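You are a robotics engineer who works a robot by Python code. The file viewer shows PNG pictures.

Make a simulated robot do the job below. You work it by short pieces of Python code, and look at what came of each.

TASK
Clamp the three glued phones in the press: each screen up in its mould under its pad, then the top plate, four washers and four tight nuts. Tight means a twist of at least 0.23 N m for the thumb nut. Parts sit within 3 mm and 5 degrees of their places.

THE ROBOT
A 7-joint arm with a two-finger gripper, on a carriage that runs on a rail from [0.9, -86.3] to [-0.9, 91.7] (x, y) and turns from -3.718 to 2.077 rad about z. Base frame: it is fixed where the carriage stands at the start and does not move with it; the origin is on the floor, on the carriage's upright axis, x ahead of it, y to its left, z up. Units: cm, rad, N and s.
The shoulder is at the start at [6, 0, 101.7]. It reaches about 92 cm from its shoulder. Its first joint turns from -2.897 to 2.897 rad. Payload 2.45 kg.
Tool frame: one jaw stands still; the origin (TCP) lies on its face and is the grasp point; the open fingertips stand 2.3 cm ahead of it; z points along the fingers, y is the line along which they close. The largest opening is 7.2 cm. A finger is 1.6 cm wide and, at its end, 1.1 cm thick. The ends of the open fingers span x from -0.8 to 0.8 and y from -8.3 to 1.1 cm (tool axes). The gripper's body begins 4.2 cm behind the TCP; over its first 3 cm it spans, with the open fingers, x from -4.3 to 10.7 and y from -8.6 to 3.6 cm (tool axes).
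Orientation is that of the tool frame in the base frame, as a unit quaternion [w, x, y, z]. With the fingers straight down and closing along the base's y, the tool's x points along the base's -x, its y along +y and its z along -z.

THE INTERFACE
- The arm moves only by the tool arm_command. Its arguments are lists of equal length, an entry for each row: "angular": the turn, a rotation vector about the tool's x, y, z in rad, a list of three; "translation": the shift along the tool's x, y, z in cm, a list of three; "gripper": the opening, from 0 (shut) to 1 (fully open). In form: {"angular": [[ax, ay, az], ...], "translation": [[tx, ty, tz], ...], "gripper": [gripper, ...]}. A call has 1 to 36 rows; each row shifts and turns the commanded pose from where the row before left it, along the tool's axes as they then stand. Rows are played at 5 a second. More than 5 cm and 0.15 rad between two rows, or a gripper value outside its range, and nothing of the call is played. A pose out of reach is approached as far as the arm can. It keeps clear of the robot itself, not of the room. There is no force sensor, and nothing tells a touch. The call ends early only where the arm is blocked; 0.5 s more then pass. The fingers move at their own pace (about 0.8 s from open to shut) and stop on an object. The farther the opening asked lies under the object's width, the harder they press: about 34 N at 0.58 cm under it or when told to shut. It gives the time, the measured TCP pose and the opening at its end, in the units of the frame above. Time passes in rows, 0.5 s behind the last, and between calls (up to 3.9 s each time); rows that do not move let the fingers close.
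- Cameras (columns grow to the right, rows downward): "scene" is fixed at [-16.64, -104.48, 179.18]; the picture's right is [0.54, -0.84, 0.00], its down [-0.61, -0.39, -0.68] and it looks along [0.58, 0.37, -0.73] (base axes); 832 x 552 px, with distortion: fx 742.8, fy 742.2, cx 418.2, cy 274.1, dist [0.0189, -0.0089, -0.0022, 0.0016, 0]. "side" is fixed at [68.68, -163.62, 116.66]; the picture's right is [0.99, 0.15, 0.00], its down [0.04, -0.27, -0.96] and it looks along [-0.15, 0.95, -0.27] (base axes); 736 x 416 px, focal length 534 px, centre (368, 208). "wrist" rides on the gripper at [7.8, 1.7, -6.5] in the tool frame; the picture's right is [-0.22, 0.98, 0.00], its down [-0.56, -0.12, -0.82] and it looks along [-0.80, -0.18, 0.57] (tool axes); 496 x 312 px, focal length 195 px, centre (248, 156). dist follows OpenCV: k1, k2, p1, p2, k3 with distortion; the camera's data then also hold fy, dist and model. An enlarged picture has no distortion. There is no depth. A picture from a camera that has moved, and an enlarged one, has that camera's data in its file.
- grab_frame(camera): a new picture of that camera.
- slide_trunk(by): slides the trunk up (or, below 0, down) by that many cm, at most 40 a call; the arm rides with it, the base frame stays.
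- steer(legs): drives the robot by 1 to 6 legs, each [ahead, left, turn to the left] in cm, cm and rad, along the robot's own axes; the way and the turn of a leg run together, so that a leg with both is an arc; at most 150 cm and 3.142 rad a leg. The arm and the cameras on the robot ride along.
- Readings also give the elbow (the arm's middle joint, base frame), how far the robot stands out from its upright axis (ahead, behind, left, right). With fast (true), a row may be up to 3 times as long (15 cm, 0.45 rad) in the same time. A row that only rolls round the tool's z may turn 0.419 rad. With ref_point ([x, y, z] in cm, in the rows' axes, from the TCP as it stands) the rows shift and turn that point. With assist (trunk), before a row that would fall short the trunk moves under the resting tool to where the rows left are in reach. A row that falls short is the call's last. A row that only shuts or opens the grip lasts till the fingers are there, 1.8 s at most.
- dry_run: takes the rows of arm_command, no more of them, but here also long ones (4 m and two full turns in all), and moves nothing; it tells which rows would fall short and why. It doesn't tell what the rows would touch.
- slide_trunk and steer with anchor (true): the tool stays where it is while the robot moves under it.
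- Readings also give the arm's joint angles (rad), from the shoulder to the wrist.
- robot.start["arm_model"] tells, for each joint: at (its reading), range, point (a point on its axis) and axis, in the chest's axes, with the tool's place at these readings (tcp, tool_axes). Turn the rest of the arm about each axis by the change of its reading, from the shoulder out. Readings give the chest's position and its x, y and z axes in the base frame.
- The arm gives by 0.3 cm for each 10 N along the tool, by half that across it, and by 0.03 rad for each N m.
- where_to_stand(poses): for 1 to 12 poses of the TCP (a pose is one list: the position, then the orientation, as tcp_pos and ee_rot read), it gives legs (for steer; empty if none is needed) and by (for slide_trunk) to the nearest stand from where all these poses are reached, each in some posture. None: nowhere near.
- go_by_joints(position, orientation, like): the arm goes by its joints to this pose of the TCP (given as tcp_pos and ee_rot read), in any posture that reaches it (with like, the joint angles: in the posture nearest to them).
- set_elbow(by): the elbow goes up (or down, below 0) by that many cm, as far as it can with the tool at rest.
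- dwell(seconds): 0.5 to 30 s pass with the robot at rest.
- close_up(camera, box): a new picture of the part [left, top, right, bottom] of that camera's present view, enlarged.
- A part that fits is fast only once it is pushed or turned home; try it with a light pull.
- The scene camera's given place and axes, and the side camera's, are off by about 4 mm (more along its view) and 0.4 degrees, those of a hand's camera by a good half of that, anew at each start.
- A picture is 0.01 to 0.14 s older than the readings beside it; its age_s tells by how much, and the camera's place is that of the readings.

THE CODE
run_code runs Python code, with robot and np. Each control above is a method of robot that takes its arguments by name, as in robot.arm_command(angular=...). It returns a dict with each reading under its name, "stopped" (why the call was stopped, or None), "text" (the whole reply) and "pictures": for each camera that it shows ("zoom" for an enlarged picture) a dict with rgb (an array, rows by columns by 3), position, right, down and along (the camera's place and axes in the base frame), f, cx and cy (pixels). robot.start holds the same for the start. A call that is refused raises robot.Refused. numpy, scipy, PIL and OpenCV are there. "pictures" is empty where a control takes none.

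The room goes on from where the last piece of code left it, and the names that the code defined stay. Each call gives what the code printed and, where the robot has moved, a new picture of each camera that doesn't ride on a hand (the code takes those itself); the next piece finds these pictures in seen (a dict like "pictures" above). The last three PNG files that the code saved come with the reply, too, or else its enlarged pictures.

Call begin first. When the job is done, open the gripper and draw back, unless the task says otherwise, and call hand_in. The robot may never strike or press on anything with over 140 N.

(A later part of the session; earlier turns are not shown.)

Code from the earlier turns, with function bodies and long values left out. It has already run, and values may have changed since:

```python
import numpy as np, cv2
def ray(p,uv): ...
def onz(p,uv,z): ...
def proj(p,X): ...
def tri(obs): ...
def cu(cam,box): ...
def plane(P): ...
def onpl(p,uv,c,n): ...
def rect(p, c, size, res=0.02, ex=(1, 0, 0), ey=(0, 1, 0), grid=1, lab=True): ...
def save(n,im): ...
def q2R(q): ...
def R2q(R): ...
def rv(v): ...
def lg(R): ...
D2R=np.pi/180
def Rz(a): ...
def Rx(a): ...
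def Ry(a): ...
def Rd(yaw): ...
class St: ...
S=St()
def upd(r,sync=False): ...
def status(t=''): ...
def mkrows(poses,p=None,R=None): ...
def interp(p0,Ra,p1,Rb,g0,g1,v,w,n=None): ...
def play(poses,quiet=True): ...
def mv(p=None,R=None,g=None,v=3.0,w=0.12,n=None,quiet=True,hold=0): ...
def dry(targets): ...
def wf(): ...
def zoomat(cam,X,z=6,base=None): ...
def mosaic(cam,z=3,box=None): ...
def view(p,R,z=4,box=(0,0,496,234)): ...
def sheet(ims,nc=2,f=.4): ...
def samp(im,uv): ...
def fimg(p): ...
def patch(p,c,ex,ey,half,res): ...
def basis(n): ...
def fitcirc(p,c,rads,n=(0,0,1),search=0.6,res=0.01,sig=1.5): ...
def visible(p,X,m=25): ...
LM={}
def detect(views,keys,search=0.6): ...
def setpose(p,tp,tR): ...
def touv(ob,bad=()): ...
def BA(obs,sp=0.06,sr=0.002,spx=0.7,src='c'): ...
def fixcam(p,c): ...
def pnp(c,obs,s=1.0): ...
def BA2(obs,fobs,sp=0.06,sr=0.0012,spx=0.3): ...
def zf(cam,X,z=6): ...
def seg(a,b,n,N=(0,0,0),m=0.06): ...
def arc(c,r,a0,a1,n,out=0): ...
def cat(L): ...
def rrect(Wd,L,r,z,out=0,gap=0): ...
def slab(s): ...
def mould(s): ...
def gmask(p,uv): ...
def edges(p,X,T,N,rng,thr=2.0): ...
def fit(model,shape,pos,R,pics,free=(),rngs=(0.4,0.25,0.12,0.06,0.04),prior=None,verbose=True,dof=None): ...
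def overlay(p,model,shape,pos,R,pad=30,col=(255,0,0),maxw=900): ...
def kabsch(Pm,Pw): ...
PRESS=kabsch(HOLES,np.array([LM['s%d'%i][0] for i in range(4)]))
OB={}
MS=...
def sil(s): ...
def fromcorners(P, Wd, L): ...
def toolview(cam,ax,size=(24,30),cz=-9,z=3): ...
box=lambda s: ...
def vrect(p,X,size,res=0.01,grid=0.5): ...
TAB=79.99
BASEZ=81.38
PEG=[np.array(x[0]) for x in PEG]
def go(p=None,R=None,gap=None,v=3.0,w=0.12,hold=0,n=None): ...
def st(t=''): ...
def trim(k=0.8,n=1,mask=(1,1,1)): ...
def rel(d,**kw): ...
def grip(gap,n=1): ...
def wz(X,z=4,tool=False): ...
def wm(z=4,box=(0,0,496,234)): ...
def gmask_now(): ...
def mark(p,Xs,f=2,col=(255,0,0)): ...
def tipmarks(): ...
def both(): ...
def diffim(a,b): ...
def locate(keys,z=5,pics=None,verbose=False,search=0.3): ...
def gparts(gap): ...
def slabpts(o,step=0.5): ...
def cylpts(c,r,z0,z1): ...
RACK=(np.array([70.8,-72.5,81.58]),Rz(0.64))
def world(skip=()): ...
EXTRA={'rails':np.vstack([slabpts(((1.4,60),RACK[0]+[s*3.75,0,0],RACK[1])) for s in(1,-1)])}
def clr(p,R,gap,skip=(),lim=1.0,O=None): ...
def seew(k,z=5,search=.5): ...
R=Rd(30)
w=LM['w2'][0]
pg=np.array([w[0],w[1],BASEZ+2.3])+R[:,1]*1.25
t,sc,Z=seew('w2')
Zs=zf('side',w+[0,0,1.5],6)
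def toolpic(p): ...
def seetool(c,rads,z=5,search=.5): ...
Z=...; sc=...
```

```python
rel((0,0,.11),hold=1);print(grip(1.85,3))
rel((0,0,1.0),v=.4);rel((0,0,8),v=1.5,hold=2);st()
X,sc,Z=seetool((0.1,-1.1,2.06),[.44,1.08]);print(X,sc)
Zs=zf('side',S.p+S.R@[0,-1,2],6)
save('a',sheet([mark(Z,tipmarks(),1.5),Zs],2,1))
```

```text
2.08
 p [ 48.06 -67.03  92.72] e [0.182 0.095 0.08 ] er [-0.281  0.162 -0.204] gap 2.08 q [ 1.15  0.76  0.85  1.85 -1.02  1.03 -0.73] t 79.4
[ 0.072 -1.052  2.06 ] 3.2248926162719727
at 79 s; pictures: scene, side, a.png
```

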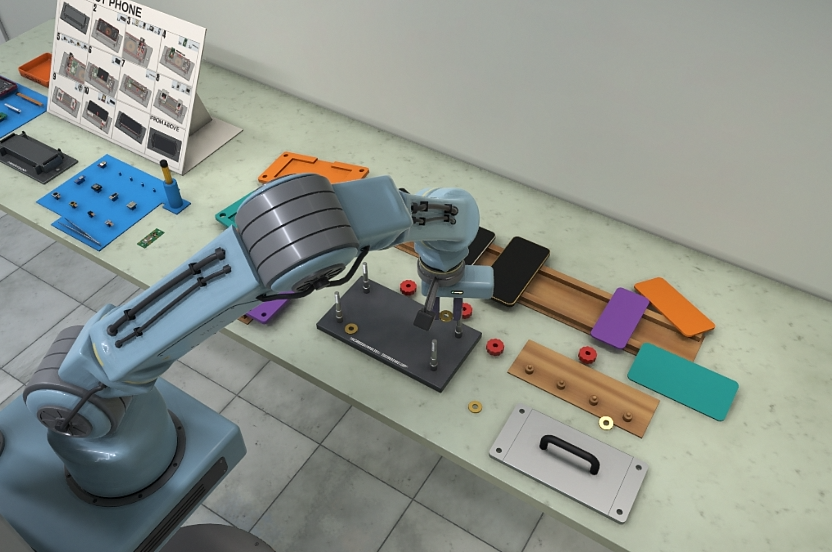

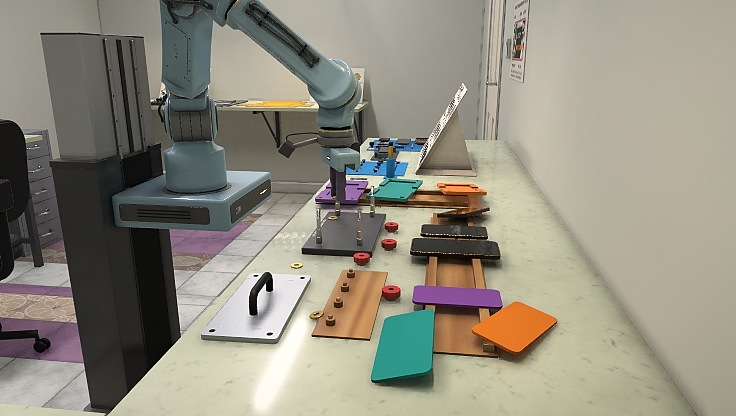

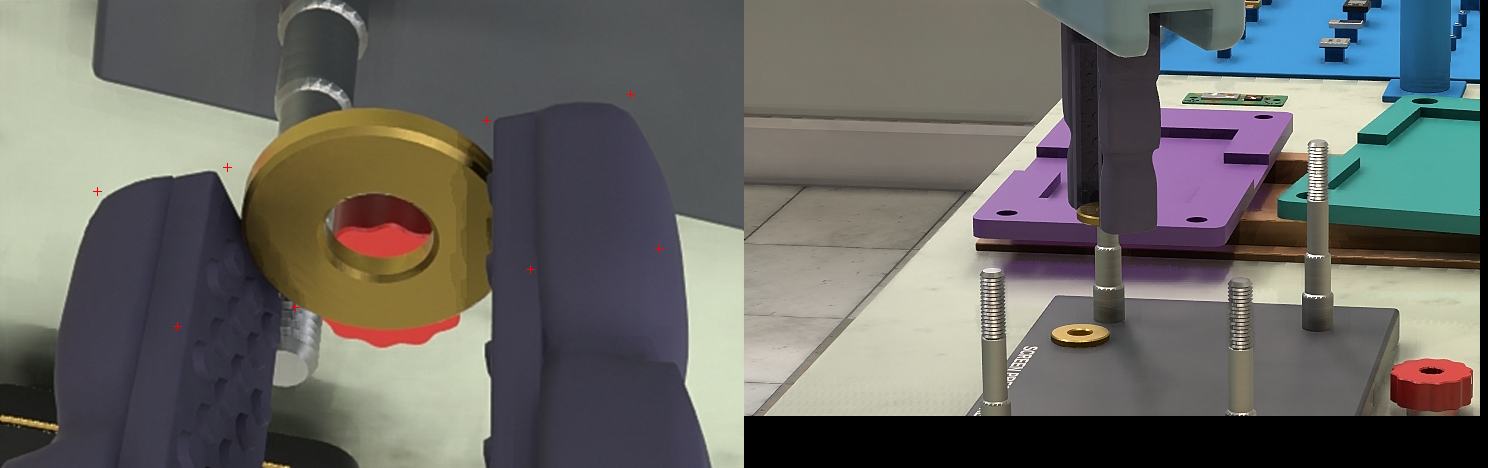

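```python
def drive(dy):
    r=robot.steer(legs=[[-0.0101*dy,dy,0]]);upd(r);r=robot.dwell(seconds=0.6);upd(r,True);S.off=np.zeros(3);S.offR=np.eye(3);S.tp=S.p.copy();S.tR=S.R.copy();print('carriage',r['robot x, y, heading'],r['chest position'],r['stopped'])
WT=X.copy()
rel((0,0,4));drive(-16)
R=Rd(-30);k=2
pg=np.array([PEG[k][0],PEG[k][1],81.72+2.3])-R@np.array([WT[0],WT[1],0])
print(clr(pg-[0,0,.5],R,2.2,skip=['peg2']))
go(pg+[0,0,10],R);go(pg+[0,0,1.5],v=1.5,hold=2);st();trim(.7);st()
Z=wz((0,-1,3.5),3,True);Zs=zf('side',PEG[k]+[0,0,1],6);Zc=zf('scene',PEG[k]+[0,0,1],6)
save('a',sheet([mark(Z,[PEG[k],PEG[k]-[0,0,.52]],1.5),mark(Zs,[S.p+S.R@WT],1),mark(Zc,[S.p+S.R@WT],1)],2,1))
```

```text
carriage [0.55, -56.27, -0.006] [0.6, -56.0, 101.78] None
{}
 p [ 54.11 -91.4   85.43] e [ 0.071  0.11  -0.09 ] er [0.2   0.303 0.204] gap 2.08 q [ 0.97  0.97  0.58  1.48 -0.9   1.03  0.05] t 86.5
 p [ 54.01 -91.52  85.55] e [-0.029 -0.01   0.03 ] er [-0.008 -0.473  0.204] gap 2.08 q [ 0.98  0.97  0.58  1.49 -0.9   1.01  0.06] t 87.2
at 87 s; pictures: scene, side, a.png
```

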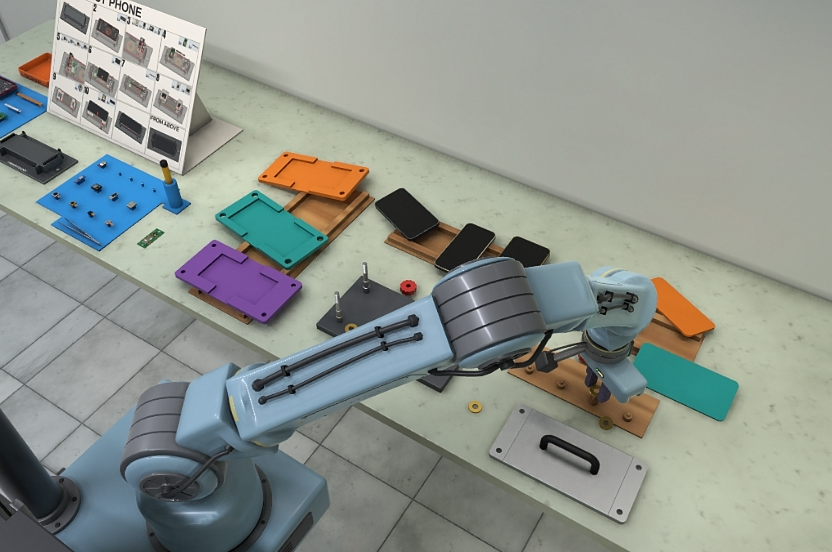

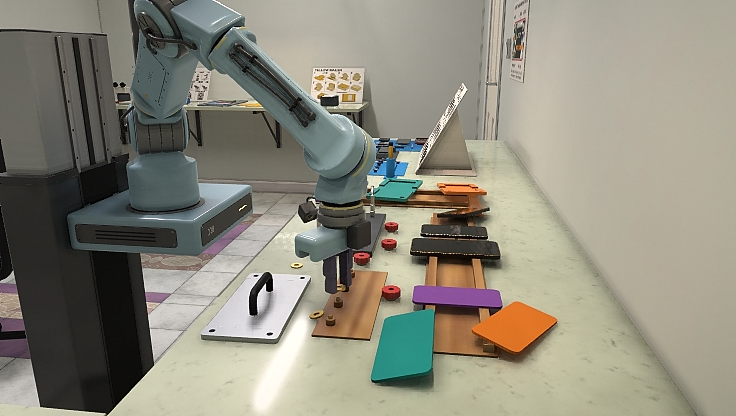

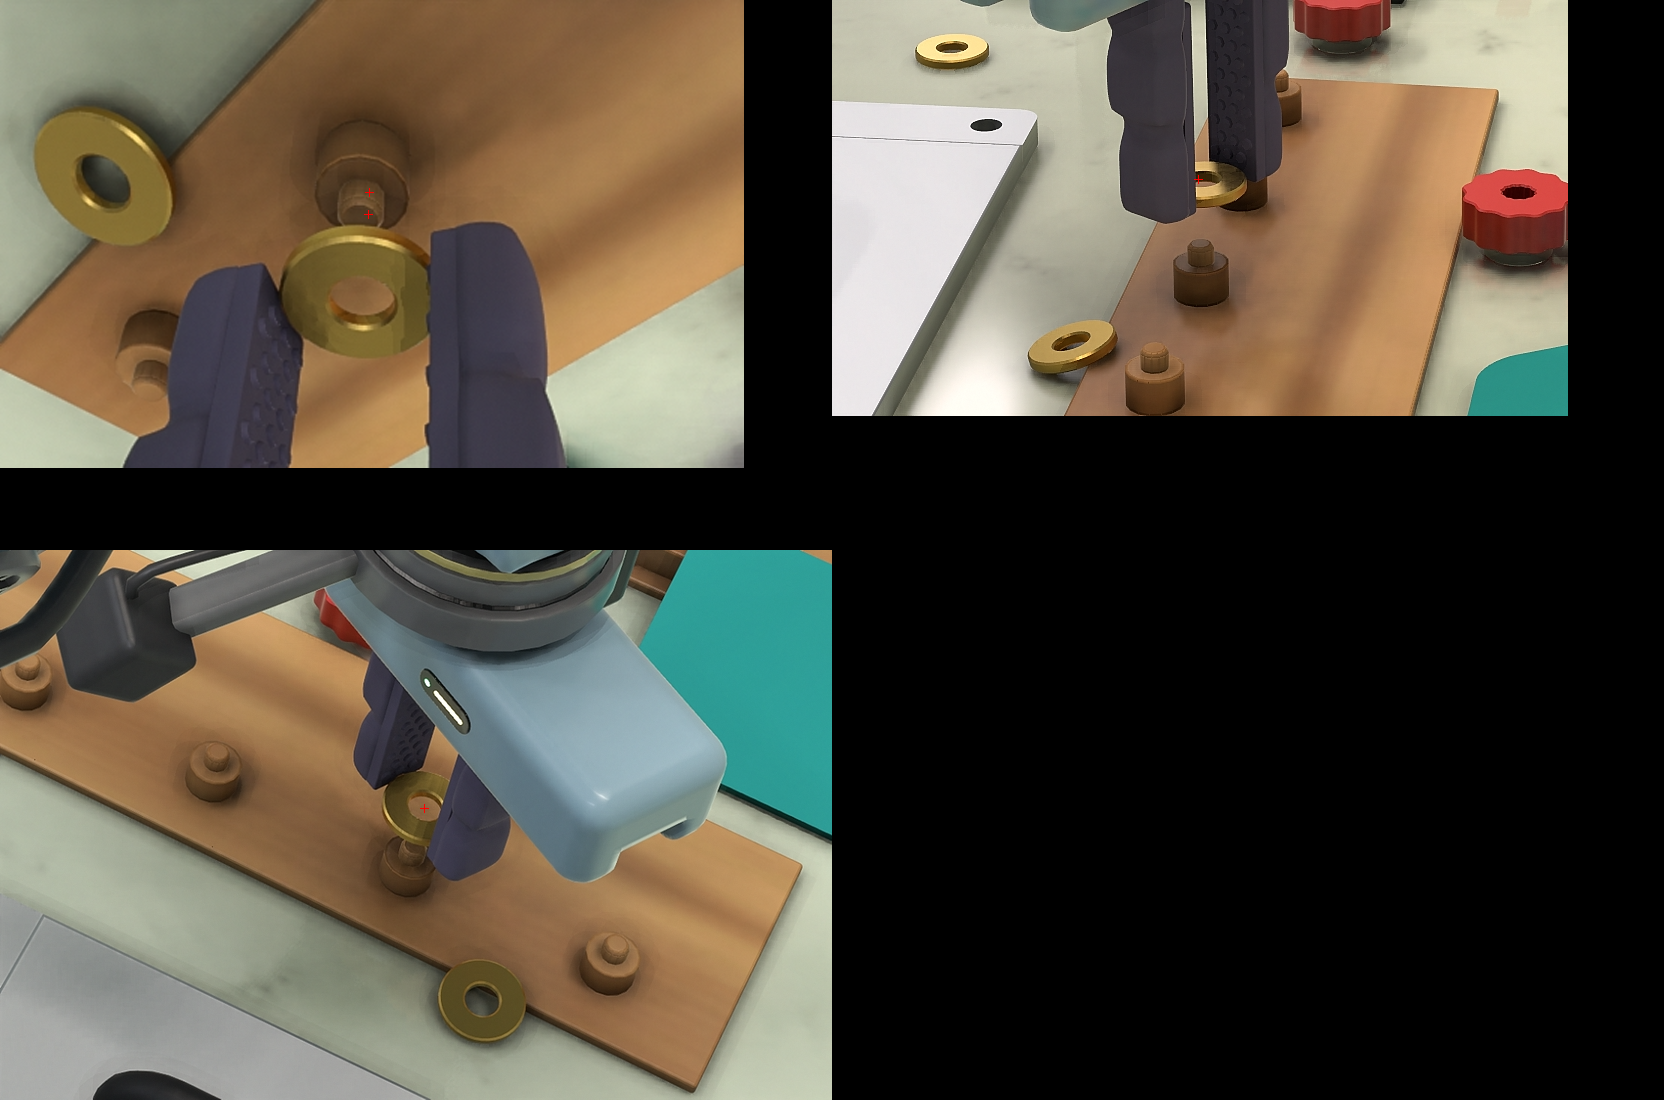

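```python
def pegtool(k):
    c=PEG[k]*[1,1,0]+[0,0,81.2];Z=wz(c,5);X,sc,vis=fitcirc(Z,c,[.66],search=.35);return S.R.T@(X-S.p),vis
t,vis=pegtool(2);print(t);d=t-WT;d[2]=0
rel(S.tR@d+[0,0,-.9],v=.5,hold=2);t,vis2=pegtool(2);print(t)
Z=wz((0,-1,2.6),5,True);Zs=zf('side',PEG[2]+[0,0,1],6)
save('a',sheet([vis,vis2,mark(Z,[PEG[2]],1),Zs],2,1))
```

```text
[ 0.112 -1.142  4.345]
[ 0.062 -0.987  3.496]
at 88 s; pictures: scene, side, a.png
```

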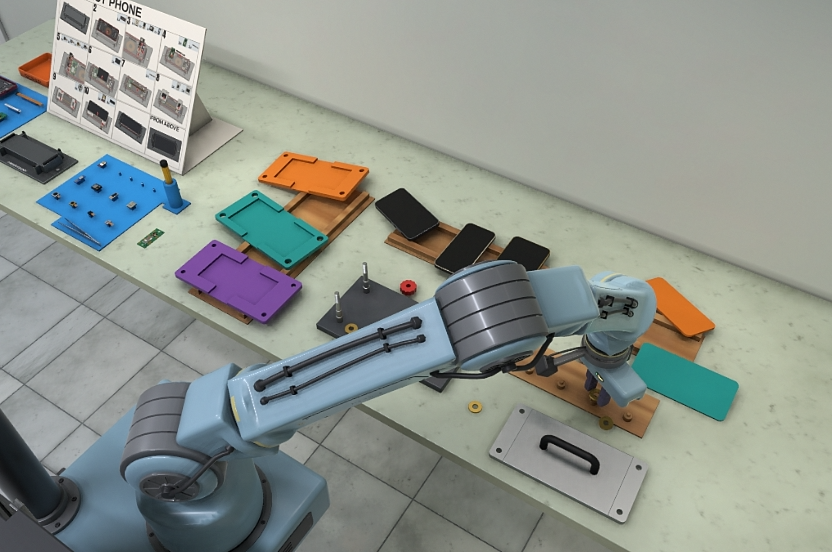

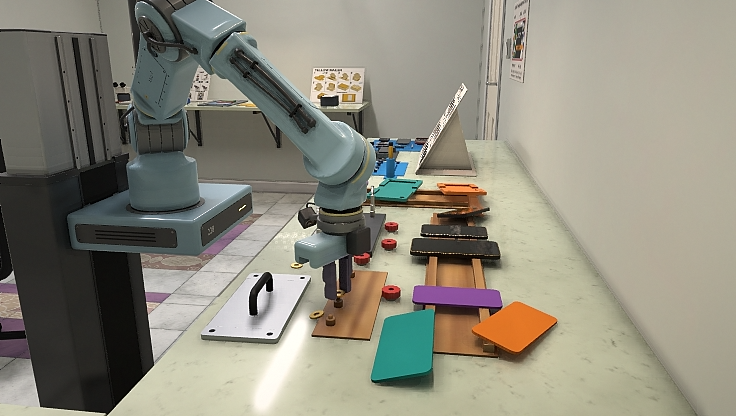

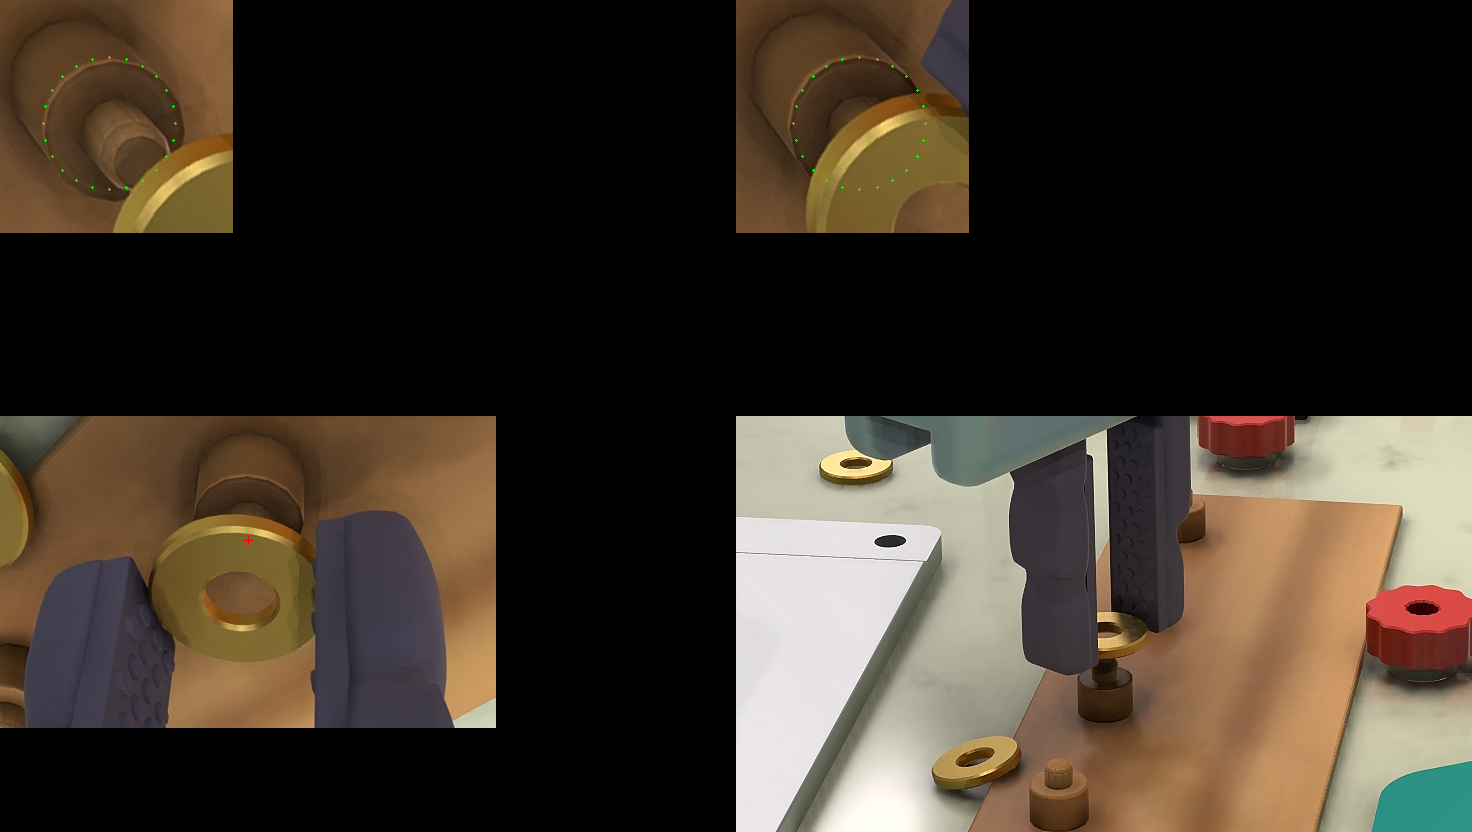

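```python
rel(S.tR@np.array([-.04,.04,0])+[0,0,-1.14],v=.3,hold=2);st();grip(2.9,2);rel(S.tR@np.array([0,.2,0]),hold=1);rel((0,0,3),v=1);Z0=wz(PEG[2],4)
rel((0,0,9))
LM['w2'][0]=PEG[2]*[1,1,0]+[0,0,81.45]
w=LM['w1'][0]
for yaw in (-110,-100,-90): R=Rd(yaw);print(yaw,clr(np.array([w[0],w[1],BASEZ+2.3])+R[:,1]*1.25+R[:,0]*-.15,R,3.0,skip=['base']))
for yaw in (-20,0,20,80,90): R=Rd(yaw);print(yaw,clr(np.array([w[0],w[1],BASEZ+2.3])+R[:,1]*1.25,R,3.0,skip=['base']))
R=Rd(-100);pg=np.array([w[0],w[1],BASEZ+2.3])+R[:,1]*1.25-R[:,0]*.15
go(pg+[0,0,11],R,gap=3.0);go(pg+[0,0,2.5],v=1.5,hold=2);st()
t,sc,Z=seew('w1');print(t,sc,S.R.T@(LM['s0'][0]-S.p))
Zs=zf('scene',w+[0,0,4],6)
save('a',sheet([Z0,mark(Z,tipmarks(),1),Zs],3,1))
```

```text
p [ 53.97 -91.67  83.61] e [-0.044 -0.116  0.13 ] er [ 0.132 -0.391  0.233] gap 2.08 q [ 0.97  1.    0.56  1.48 -0.9   0.98  0.07] t 89.4
-110 {'s0:body': 0.54}
-100 {'s0:body': 0.58}
-90 {'s0:body': 0.52}
-20 {'s0:fix': -0.11, 's0:body': -0.72}
0 {'s0:fix': -0.13, 's0:body': -0.72}
20 {'s0:fix': 0.18, 's0:body': -0.72, 's0:box': 0.14}
80 {'s0:body': 0.43, 's0:box': -0.27}
90 {'s0:body': 0.37, 's0:box': -0.27}
 p [ 45.15 -52.55  86.19] e [-0.012  0.034  0.01 ] er [ 0.074 -0.088  0.022] gap 3.02 q [ 0.14  0.58  0.28  2.26 -0.57  0.4   2.18] t 98.8
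[ 0.224 -1.178  4.578] 4.547114372253418 [ 2.965 -1.2   -2.406]
at 99 s; pictures: scene, side
```

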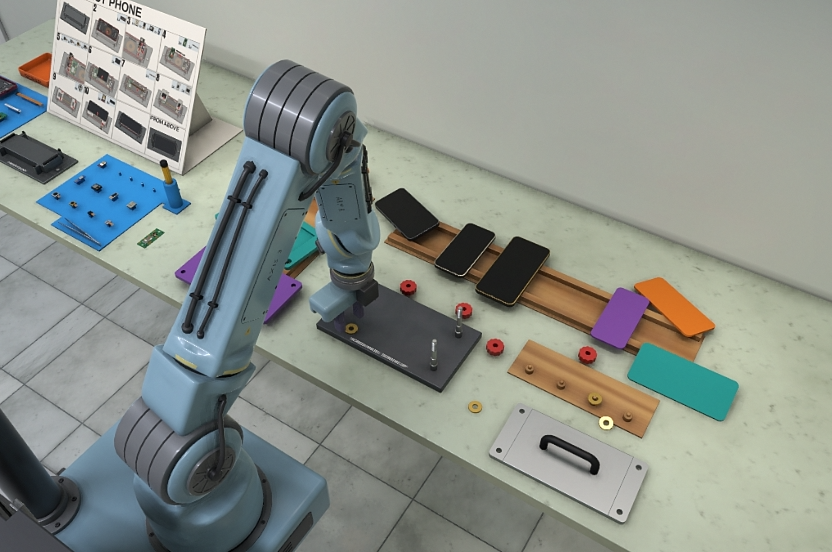

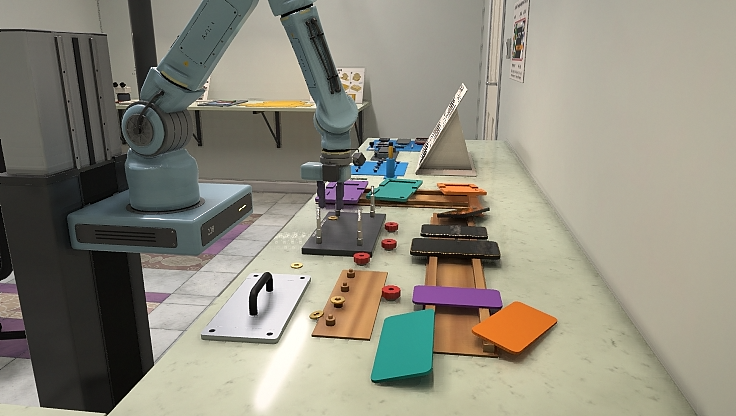

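```python
_n=[0]
def show(im):
    _n[0]+=1;save('v%03d'%_n[0],im)
rel(S.tR@np.array([.05,.05,0])+[0,0,-2.0],v=.6,hold=1);t,sc,Z=seew('w1');print(t,sc);st()
assert sc>2.5 and abs(t[1]+1.25)<.15
rel((0,0,-.54),v=.2,hold=2);st();print(grip(1.85,3));Z1=wz((0,-1,2),5,True)
rel((0,0,1.0),v=.4);rel((0,0,9),v=1.5,hold=2);st()
WT,sc,Z=seetool((0.1,-1.1,2.06),[.44,1.08]);print(WT,sc)
show(sheet([Z0,Z1,Z],3,1))
```

```text
[ 0.089 -1.12   2.678] 4.192147731781006
 p [ 44.92 -52.43  84.29] e [-0.3    0.113  0.11 ] er [ 0.074 -0.088  0.022] gap 3.02 q [ 0.09  0.63  0.24  2.27 -0.58  0.34  2.23] t 100.6
 p [ 45.1  -52.46  83.67] e [-0.12   0.083  0.03 ] er [0.    0.    0.022] gap 3.01 q [ 0.09  0.64  0.22  2.26 -0.58  0.33  2.23] t 101.7
2.1
 p [ 45.2  -52.46  93.68] e [-0.02   0.083  0.04 ] er [0.    0.    0.183] gap 2.1 q [ 0.27  0.42  0.45  2.22 -0.51  0.65  2.01] t 105.5
[ 0.221 -1.06   2.06 ] 3.5877437591552734
at 105 s; pictures: scene, side, v001.png
```

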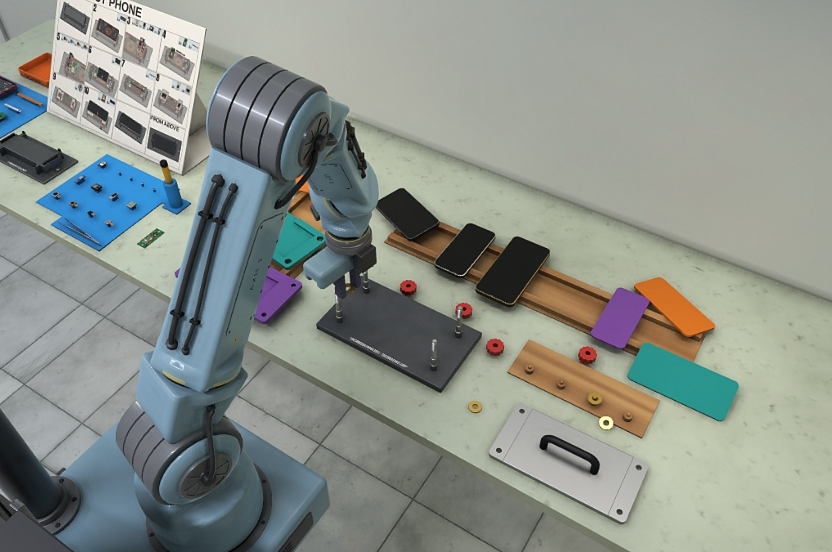

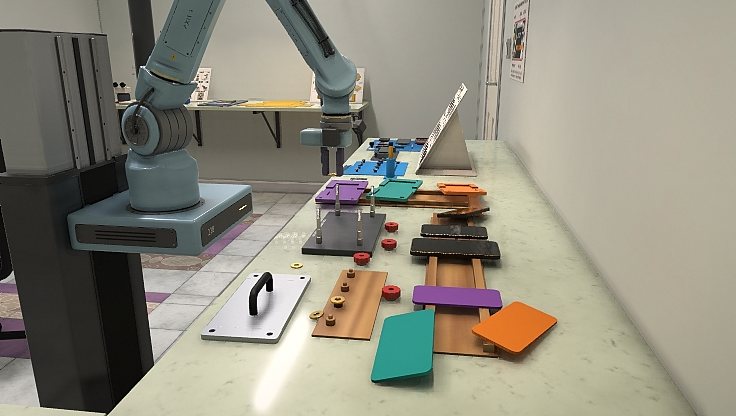

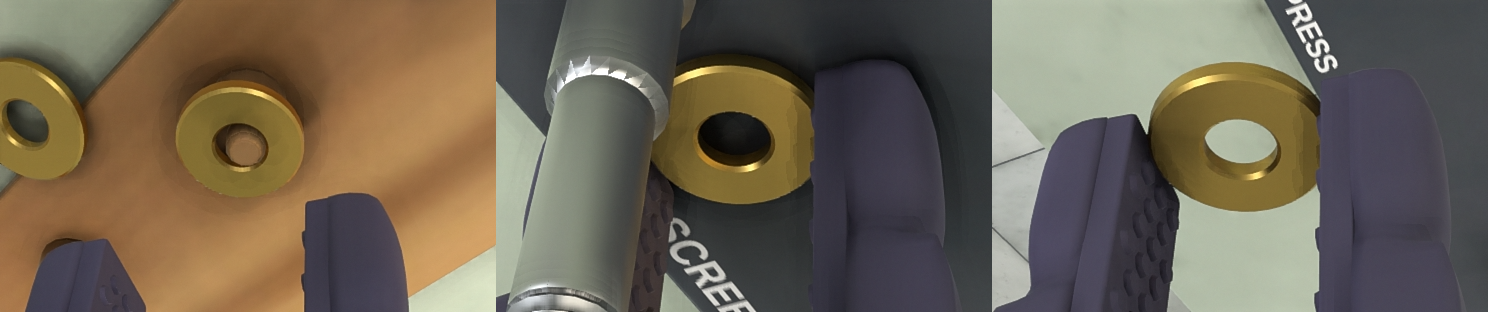

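```python
def pegtool(k):
    c=PEG[k]*[1,1,0]+[0,0,81.2];Z=wz(c,5);X,sc,vis=fitcirc(Z,c,[.70],search=.35);return S.R.T@(X-S.p),vis
R=Rd(-30);k=3
pg=np.array([PEG[k][0],PEG[k][1],81.72+2.3])-R@np.array([WT[0],WT[1],0])
go(pg+[0,0,10],R);go(pg+[0,0,1.6],v=1.5,hold=2);st()
t,vis=pegtool(k);print(t);d=t-WT;d[2]=0;assert np.linalg.norm(d)<.4
rel(S.tR@d+[0,0,-.6],v=.4,hold=2);t,vis2=pegtool(k);print(t);d=t-WT;d[2]=0;assert np.linalg.norm(d)<.2
rel(S.tR@d*.7+[0,0,-.4],v=.3);rel((0,0,-(t[2]-2.33-.4)),v=.3,hold=2);st();Z1=wz((0,-1,2.3),4,True)
grip(2.9,2);rel(S.tR@np.array([0,.2,0]),hold=1);rel((0,0,3),v=1);Z0=wz(PEG[k],3)
rel((0,0,10));LM['w1'][0]=PEG[3]*[1,1,0]+[0,0,81.45]
show(sheet([vis,vis2,Z1,Z0],4,1))
```

```text
p [ 54.32 -97.16  85.41] e [ 0.088  0.001 -0.21 ] er [ 0.022 -0.362  0.204] gap 2.1 q [ 1.    1.04  0.57  1.3  -0.91  1.13 -0.11] t 110.8
[ 0.318 -1.176  4.204]
[ 0.185 -1.084  3.605]
 p [ 54.17 -97.25  83.73] e [ 0.066 -0.01  -0.015] er [ 0.022 -0.362  0.204] gap 2.1 q [ 1.    1.07  0.56  1.31 -0.91  1.09 -0.09] t 113.5
at 117 s; pictures: scene, side, v002.png
```

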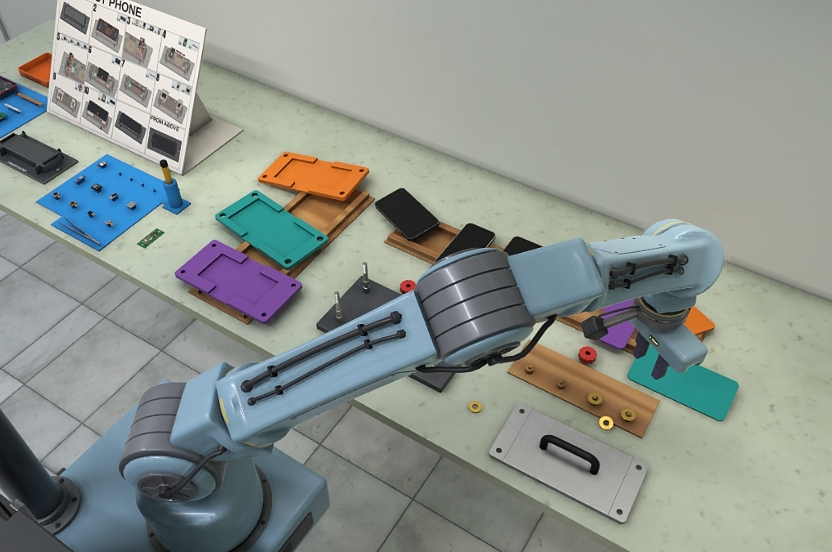

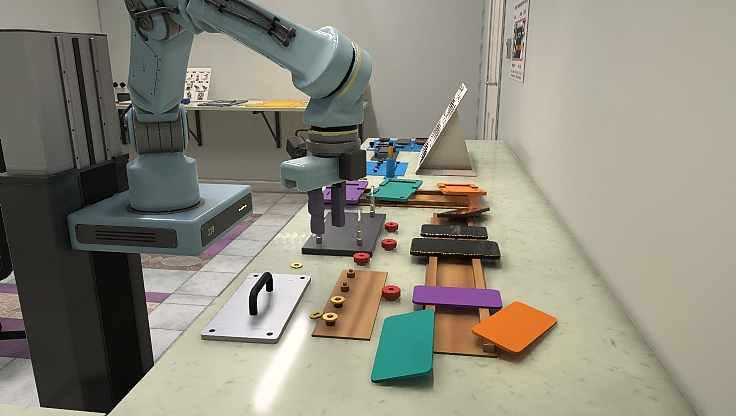

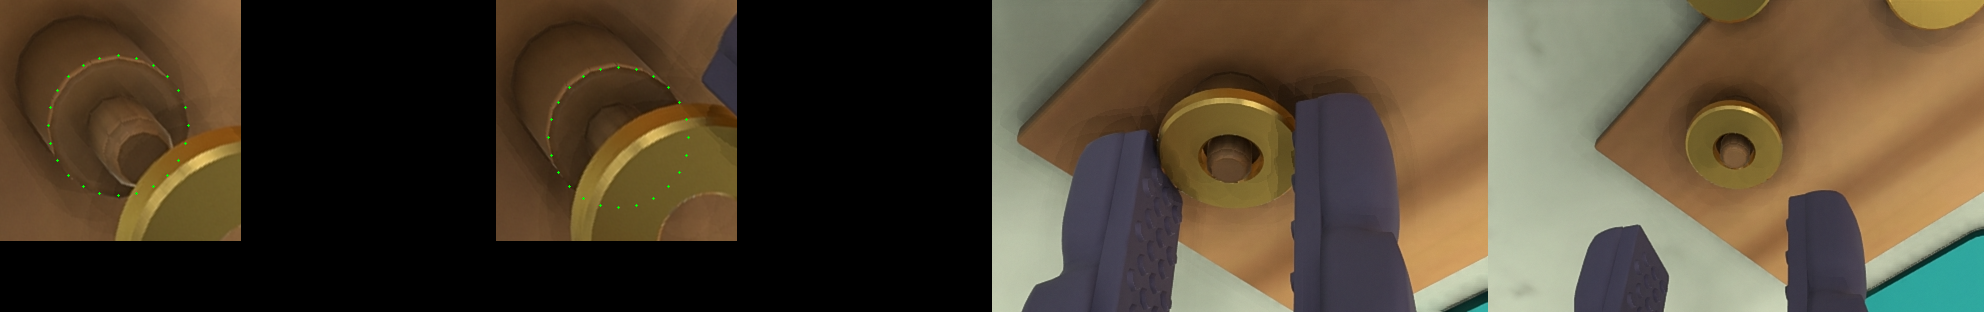

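```python
go((48,-66,100),Rd(-60));drive(20)
def mould_grasp(k):
    s,p,R=OB['m'+k];return p+R@np.array([5.3+.1,3.1,-.495+2.3]),R@Rd(-90)
pg,R=mould_grasp('t');print(clr(pg,R,2.6,skip=['mt']))
go(pg+[0,0,12],R,gap=2.6);go(pg+[0,0,1.5],v=1.5,hold=2);st()
Z=wm(3,(0,0,496,208))
o=fit(mould,MS['t'],*OB['mt'][1:],[Z],rngs=(.4,.2,.1,.05));
show(overlay(Z,mould,*o,maxw=1400))
print('tool in mould',o[2].T@(S.p-o[1]),lg(o[2].T@S.R@Rd(-90).T)/D2R)
```

```text
carriage [0.29, -35.62, 0.0] [0.43, -35.71, 101.73] None
{}
 p [ 61.1  -22.72  85.78] e [-0.008 -0.092  0.1  ] er [-0.068  0.094 -0.137] gap 2.6 q [ 0.02  0.87  0.4   1.62 -0.68  0.87  2.08] t 127.1
fit pos [ 55.344 -24.903  82.502] yaw -8.61 tilt deg [-0.091  0.153] shape  n [102] inl 1.00
tool in mould [5.356 3.013 3.297] [ 0.026 -0.063 -0.061]
at 127 s; pictures: scene, side, v003.png
```

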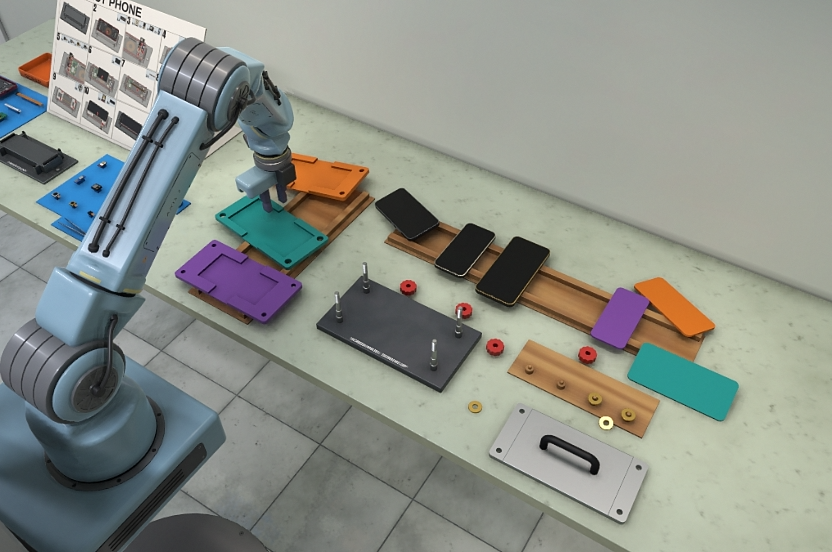

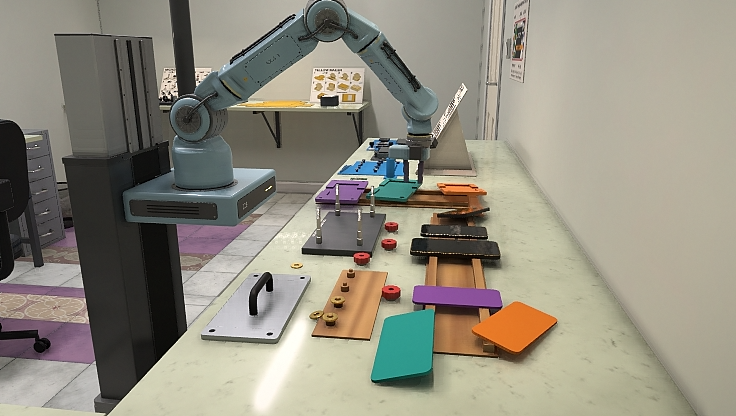

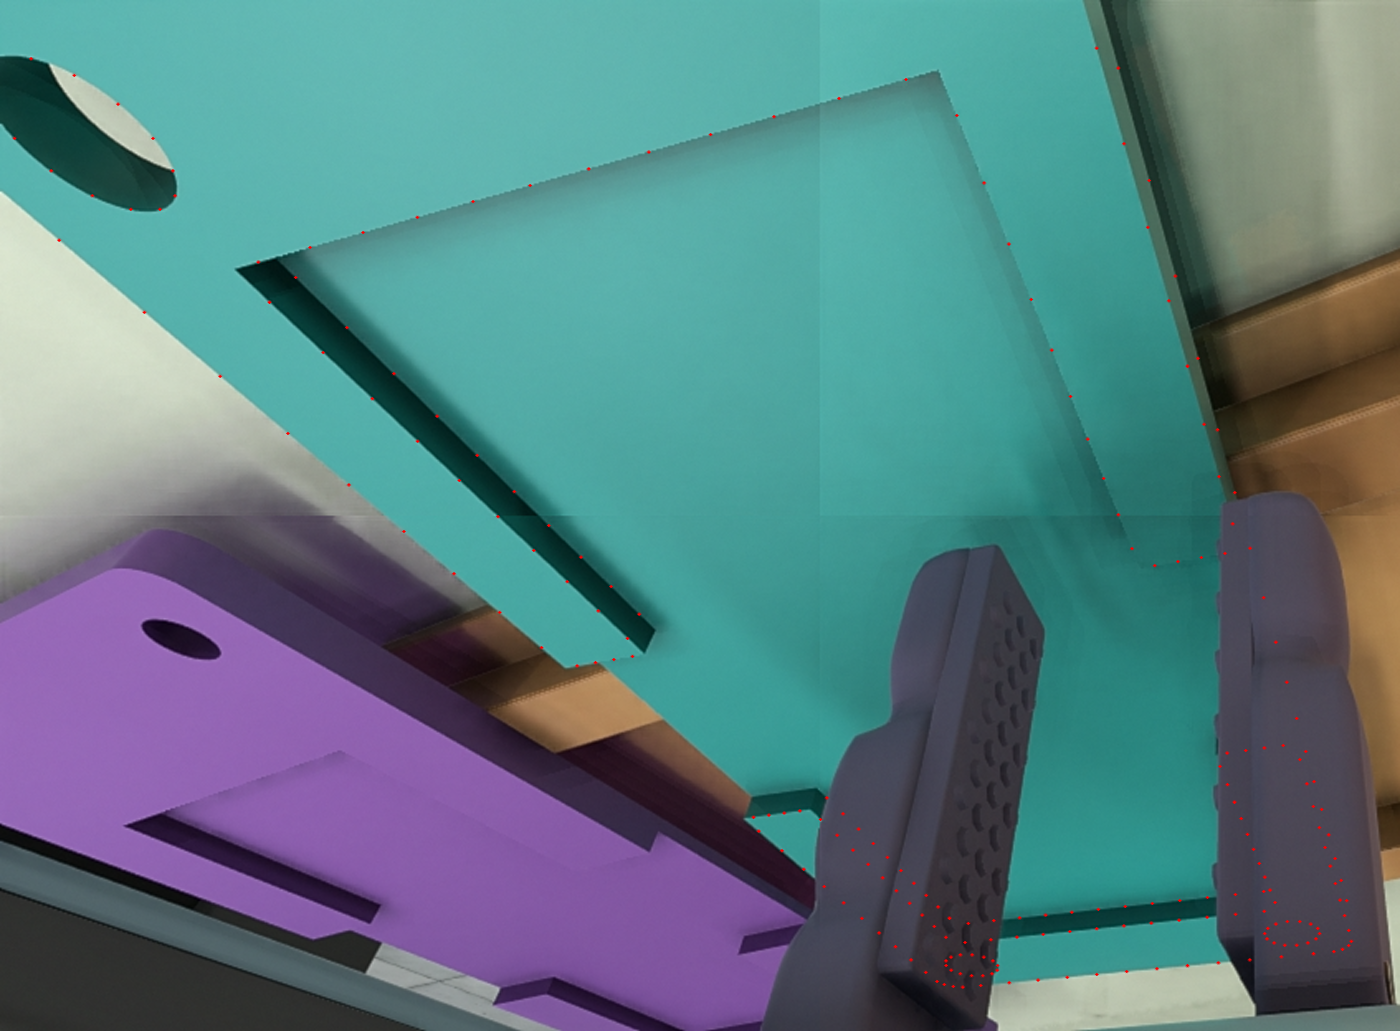

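```python
def intool(model,shape,pos,R,z=3,box=(0,0,496,208),rngs=(.3,.15,.08,.04),verbose=False,Z=None):
    Z=Z or wm(z,box);o=fit(model,shape,pos,R,[Z],rngs=rngs,verbose=verbose);S.Z=Z;S.o=o
    return o
def rel2(o): return o[2].T@(S.p-o[1]),lg(o[2].T@S.R@Rd(-90).T)/D2R
Rm=OB['mt'][2]
rel(Rm@[.1,.08,-1.2],v=.5,hold=2);o=intool(mould,*OB['mt']);t,a=rel2(o);print(t,a)
rel(Rm@[5.38-t[0],0,1.84-t[2]],v=.2,hold=2);print(grip(0,3))
o=intool(mould,*OB['mt']);print(*rel2(o))
rel((0,0,.6),v=.2);rel((0,0,1.6),v=.5,hold=3);st()
o=intool(mould,MS['t'],o[1]+[0,0,2.1],o[2],rngs=(.6,.3,.15,.08,.04),verbose=True);print(*rel2(o))
Zs=zf('side',o[1],4);show(sheet([overlay(S.Z,mould,*o,maxw=800),Zs],2,1))
```

```text
[5.472 3.043 2.103] [ 0.019 -0.089 -0.045]
1.34
[5.293 3.036 1.891] [ 0.012  0.09  -0.096]
 p [ 61.31 -22.72  86.39] e [ 0.181 -0.17  -0.027] er [ 0.081 -0.08  -0.137] gap 1.34 q [ 0.02  0.85  0.39  1.62 -0.66  0.88  2.06] t 132.6
fit pos [ 55.632 -24.926  84.485] yaw -8.59 tilt deg [ 0.052 -0.194] shape  n [97] inl 1.00
[5.29  3.032 1.884] [ 0.006  0.109 -0.079]
at 133 s; pictures: scene, side, v004.png
```

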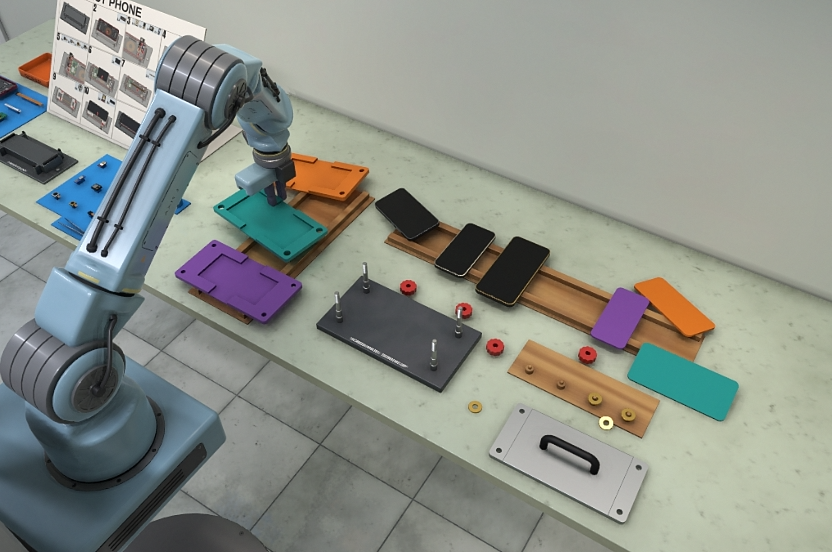

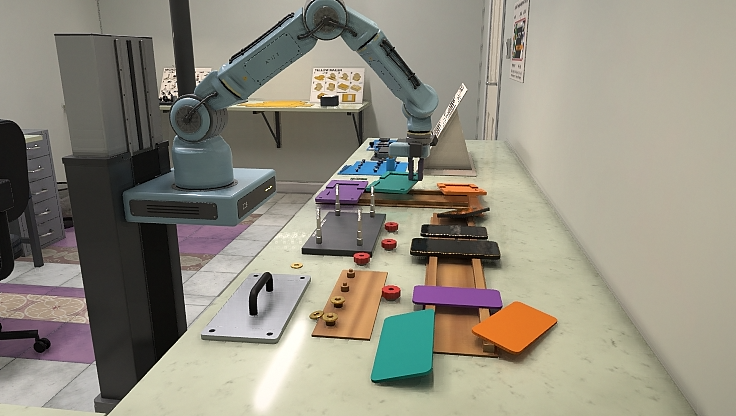

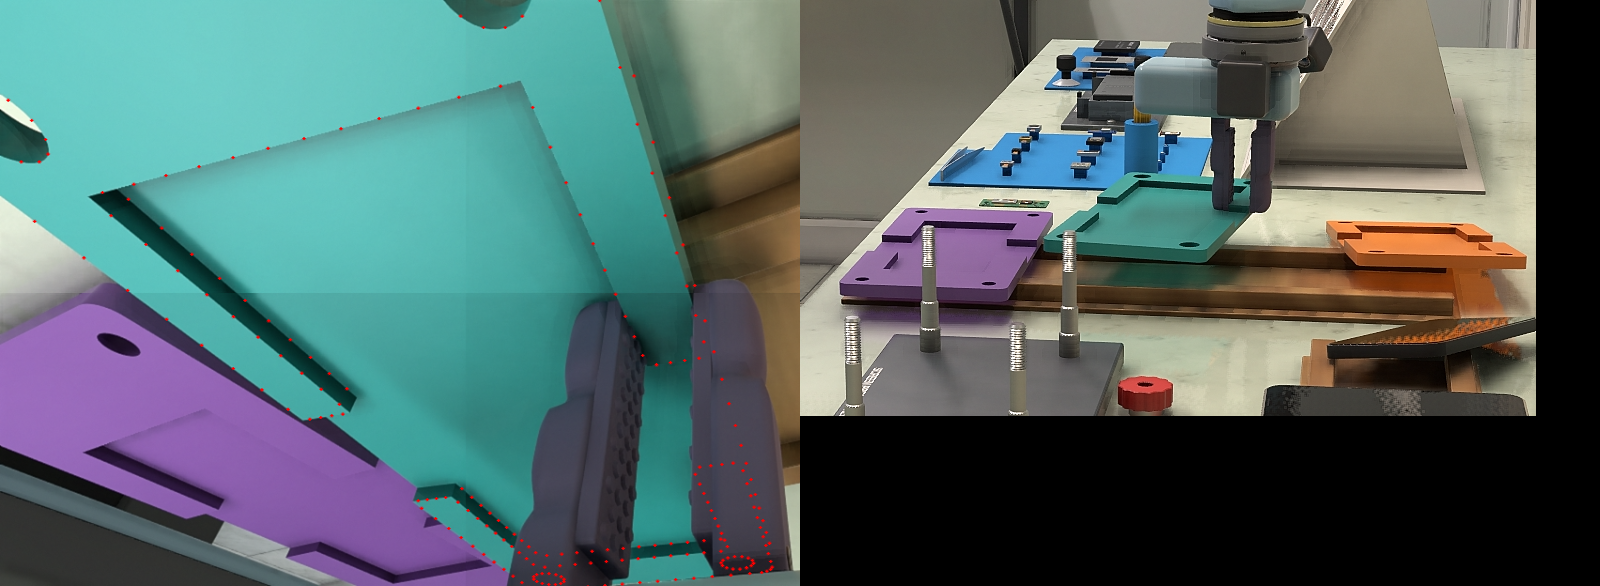

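```python
def sethold(o): S.h=(S.R.T@(o[1]-S.p),S.R.T@o[2])
def toolfor(p,R): Rt=R@S.h[1].T;return np.array(p)-Rt@S.h[0],Rt
def held(): return S.p+S.R@S.h[0],S.R@S.h[1]
def goobj(p,R,**kw): return go(*toolfor(p,R),**kw)
PC=PRESS[0]*[1,1,0];PR=Rz(0.643)
def presspics(z):
    c=PC+[0,0,z];return [zf('scene',c,4.2),zf('side',c,5.5)]
def meas(model,shape,pics=None,init=None,rngs=(.3,.15,.08,.04),verbose=False):
    p,R=init or held();S.pics=pics or presspics(p[2]);o=fit(model,shape,p,R,S.pics,rngs=rngs,verbose=verbose);S.o=o;S.model=model
    return o
def perr(o,p,R): return o[1]-np.array(p),lg(o[2]@R.T)/D2R
def showmeas(w=850): show(sheet([overlay(q,S.model,*S.o,maxw=w) for q in S.pics],2,1))
def correct(o,p,R,kp=1.0,kr=1.0,mask=(1,1,1),rmask=(1,1,1),dz=0,**kw):
    # shift the command so that the held object goes from o to (p,R)
    dR=rv(kr*lg(R@o[2].T)*np.array(rmask));dp=kp*(np.array(p)-o[1])*np.array(mask)+[0,0,dz]
    c=S.tp+S.tR@S.h[0]
    go(c+dp+dR@(S.tp-c),dR@S.tR,**{'v':.4,'hold':2,**kw})
sethold(o)
rel((0,0,8),v=1.5);goobj(PC+[0,0,92.5],PR,v=2);goobj(PC+[0,0,90.0],PR,v=.8,hold=3);st()
o=meas(mould,MS['t'],verbose=True);print(*perr(o,PC+[0,0,90],PR))
correct(o,PC+[0,0,89.7],PR);o=meas(mould,MS['t'],verbose=True);print(*perr(o,PC+[0,0,89.7],PR));showmeas()
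```

```text
p [ 53.81 -55.78  91.96] e [-0.031 -0.092  0.076] er [-0.006  0.053  0.084] gap 1.34 q [ 0.71  0.69  0.46  1.78 -0.65  0.9   1.28] t 139.6
fit pos [ 48.599 -58.889  90.013] yaw 0.78 tilt deg [ 0.003 -0.017] shape  n [260, 249] inl 0.89
[ 0.014 -0.11   0.013] [ 0.003 -0.017  0.135]
fit pos [ 48.601 -58.892  89.681] yaw 0.75 tilt deg [-0.001 -0.018] shape  n [257, 247] inl 0.90
[ 0.016 -0.112 -0.019] [-0.001 -0.018  0.111]
at 140 s; pictures: scene, side, v005.png
```

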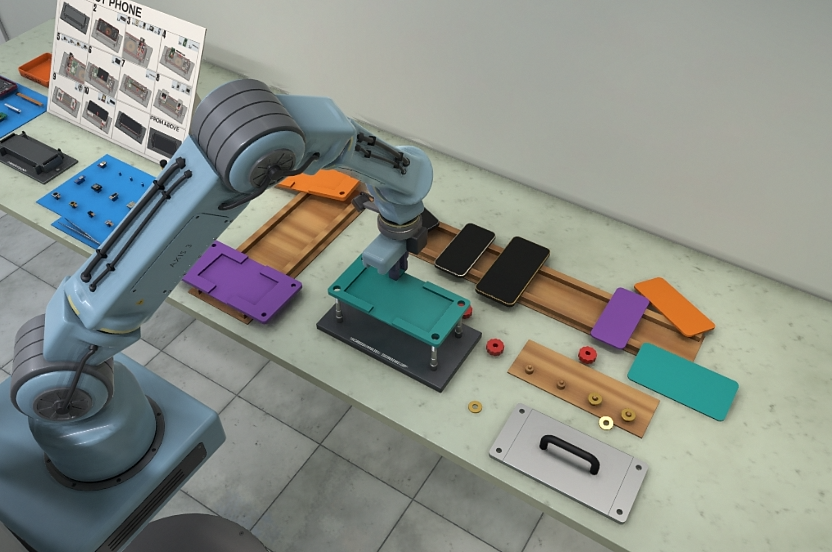

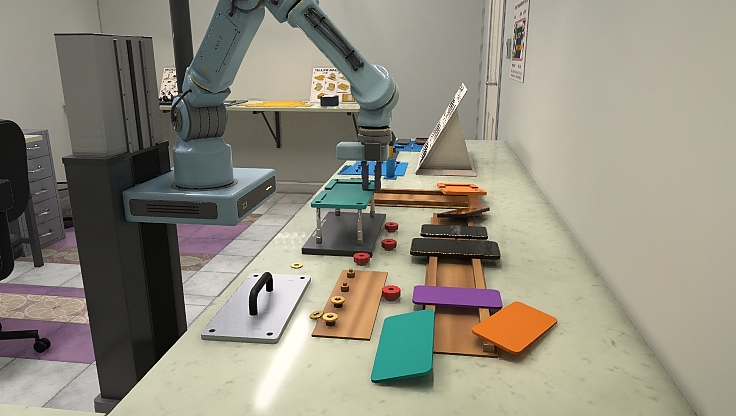

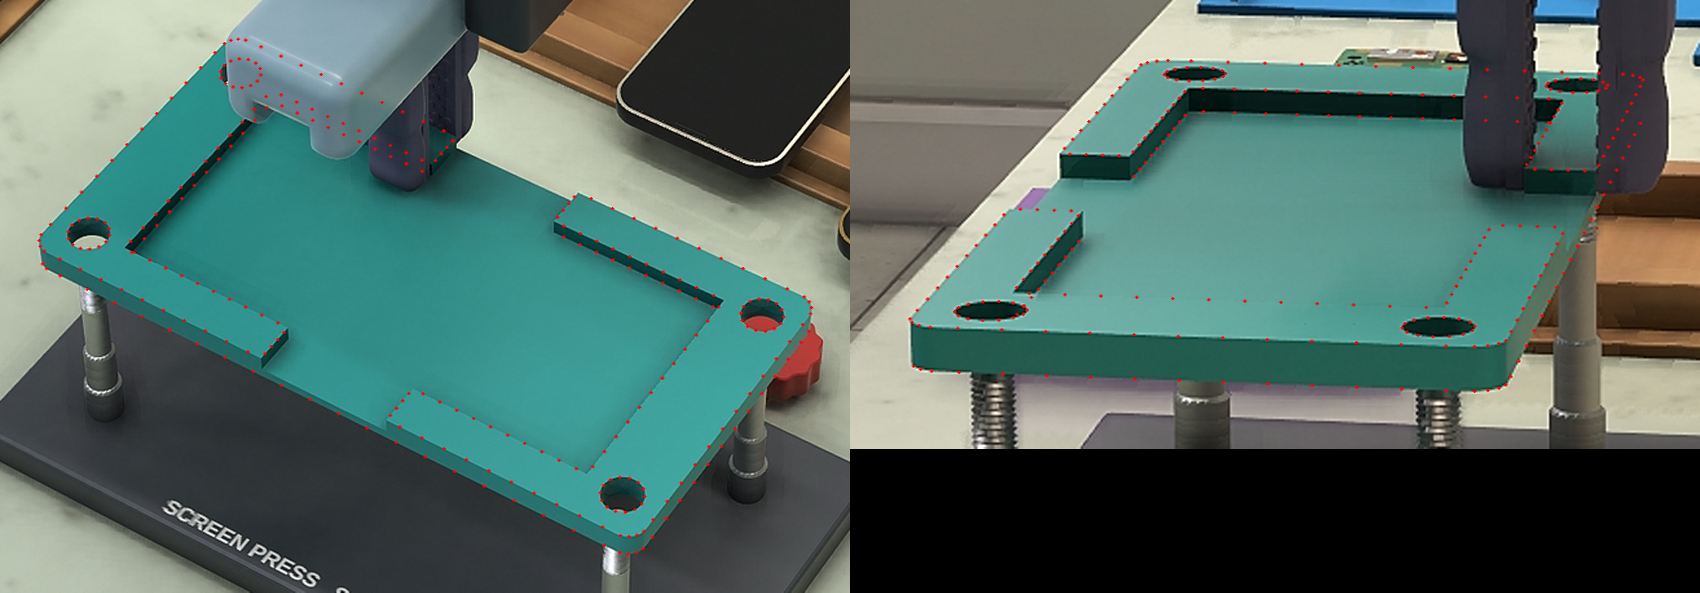

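```python
def descend(model,shape,zs,tol=0.2,kp=.9,kr=.7,R=None,c=None):
    R=PR if R is None else R;c=PC if c is None else c
    for z in zs:
        o=S.o;z0=o[1][2]
        correct(o,c+[0,0,z0],R,kp=kp,kr=kr,dz=z-z0,v=.35)
        o=meas(model,shape);e,er=perr(o,c+[0,0,z],R);print(z,e,er,'in hand',S.R.T@(o[1]-S.p)-S.h[0],lg(S.h[1].T@S.R.T@o[2])/D2R)
        if e[2]>tol or np.abs(er[:2]).max()>0.8: print('HALT');return False
    return True
ok=descend(mould,MS['t'],[89.55,88.5,87,85.4,85.25,84.4,83.8]);showmeas()
```

```text
89.55 [0.058 0.024 0.005] [ 0.    -0.046  0.111] in hand [-0.045 -0.064  0.016] [ 0.005 -0.099  0.026]
88.5 [-0.017 -0.017  0.052] [ 0.016 -0.027  0.118] in hand [-0.022  0.022 -0.001] [ 0.021 -0.08  -0.128]
87 [-0.036 -0.082 -0.019] [-0.    -0.052  0.108] in hand [ 0.061 -0.014  0.072] [ 0.085 -0.186  0.024]
85.4 [-0.041 -0.003 -0.076] [ 0.059 -0.195 -0.367] in hand [-0.021  0.05   0.026] [-0.018 -0.167  0.035]
85.25 [-0.037  0.003  0.092] [-0.175  0.174 -0.372] in hand [-0.013  0.045  0.024] [ 0.074 -0.121  0.029]
84.4 [ 0.081  0.109 -0.057] [-0.11   0.099  0.038] in hand [-0.093  0.03   0.   ] [-0.023 -0.034  0.115]
83.8 [0.02  0.054 0.008] [-0.113  0.05   0.114] in hand [-0.109  0.079 -0.036] [ 0.135 -0.084  0.029]
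at 148 s; pictures: scene, side, v006.png
```

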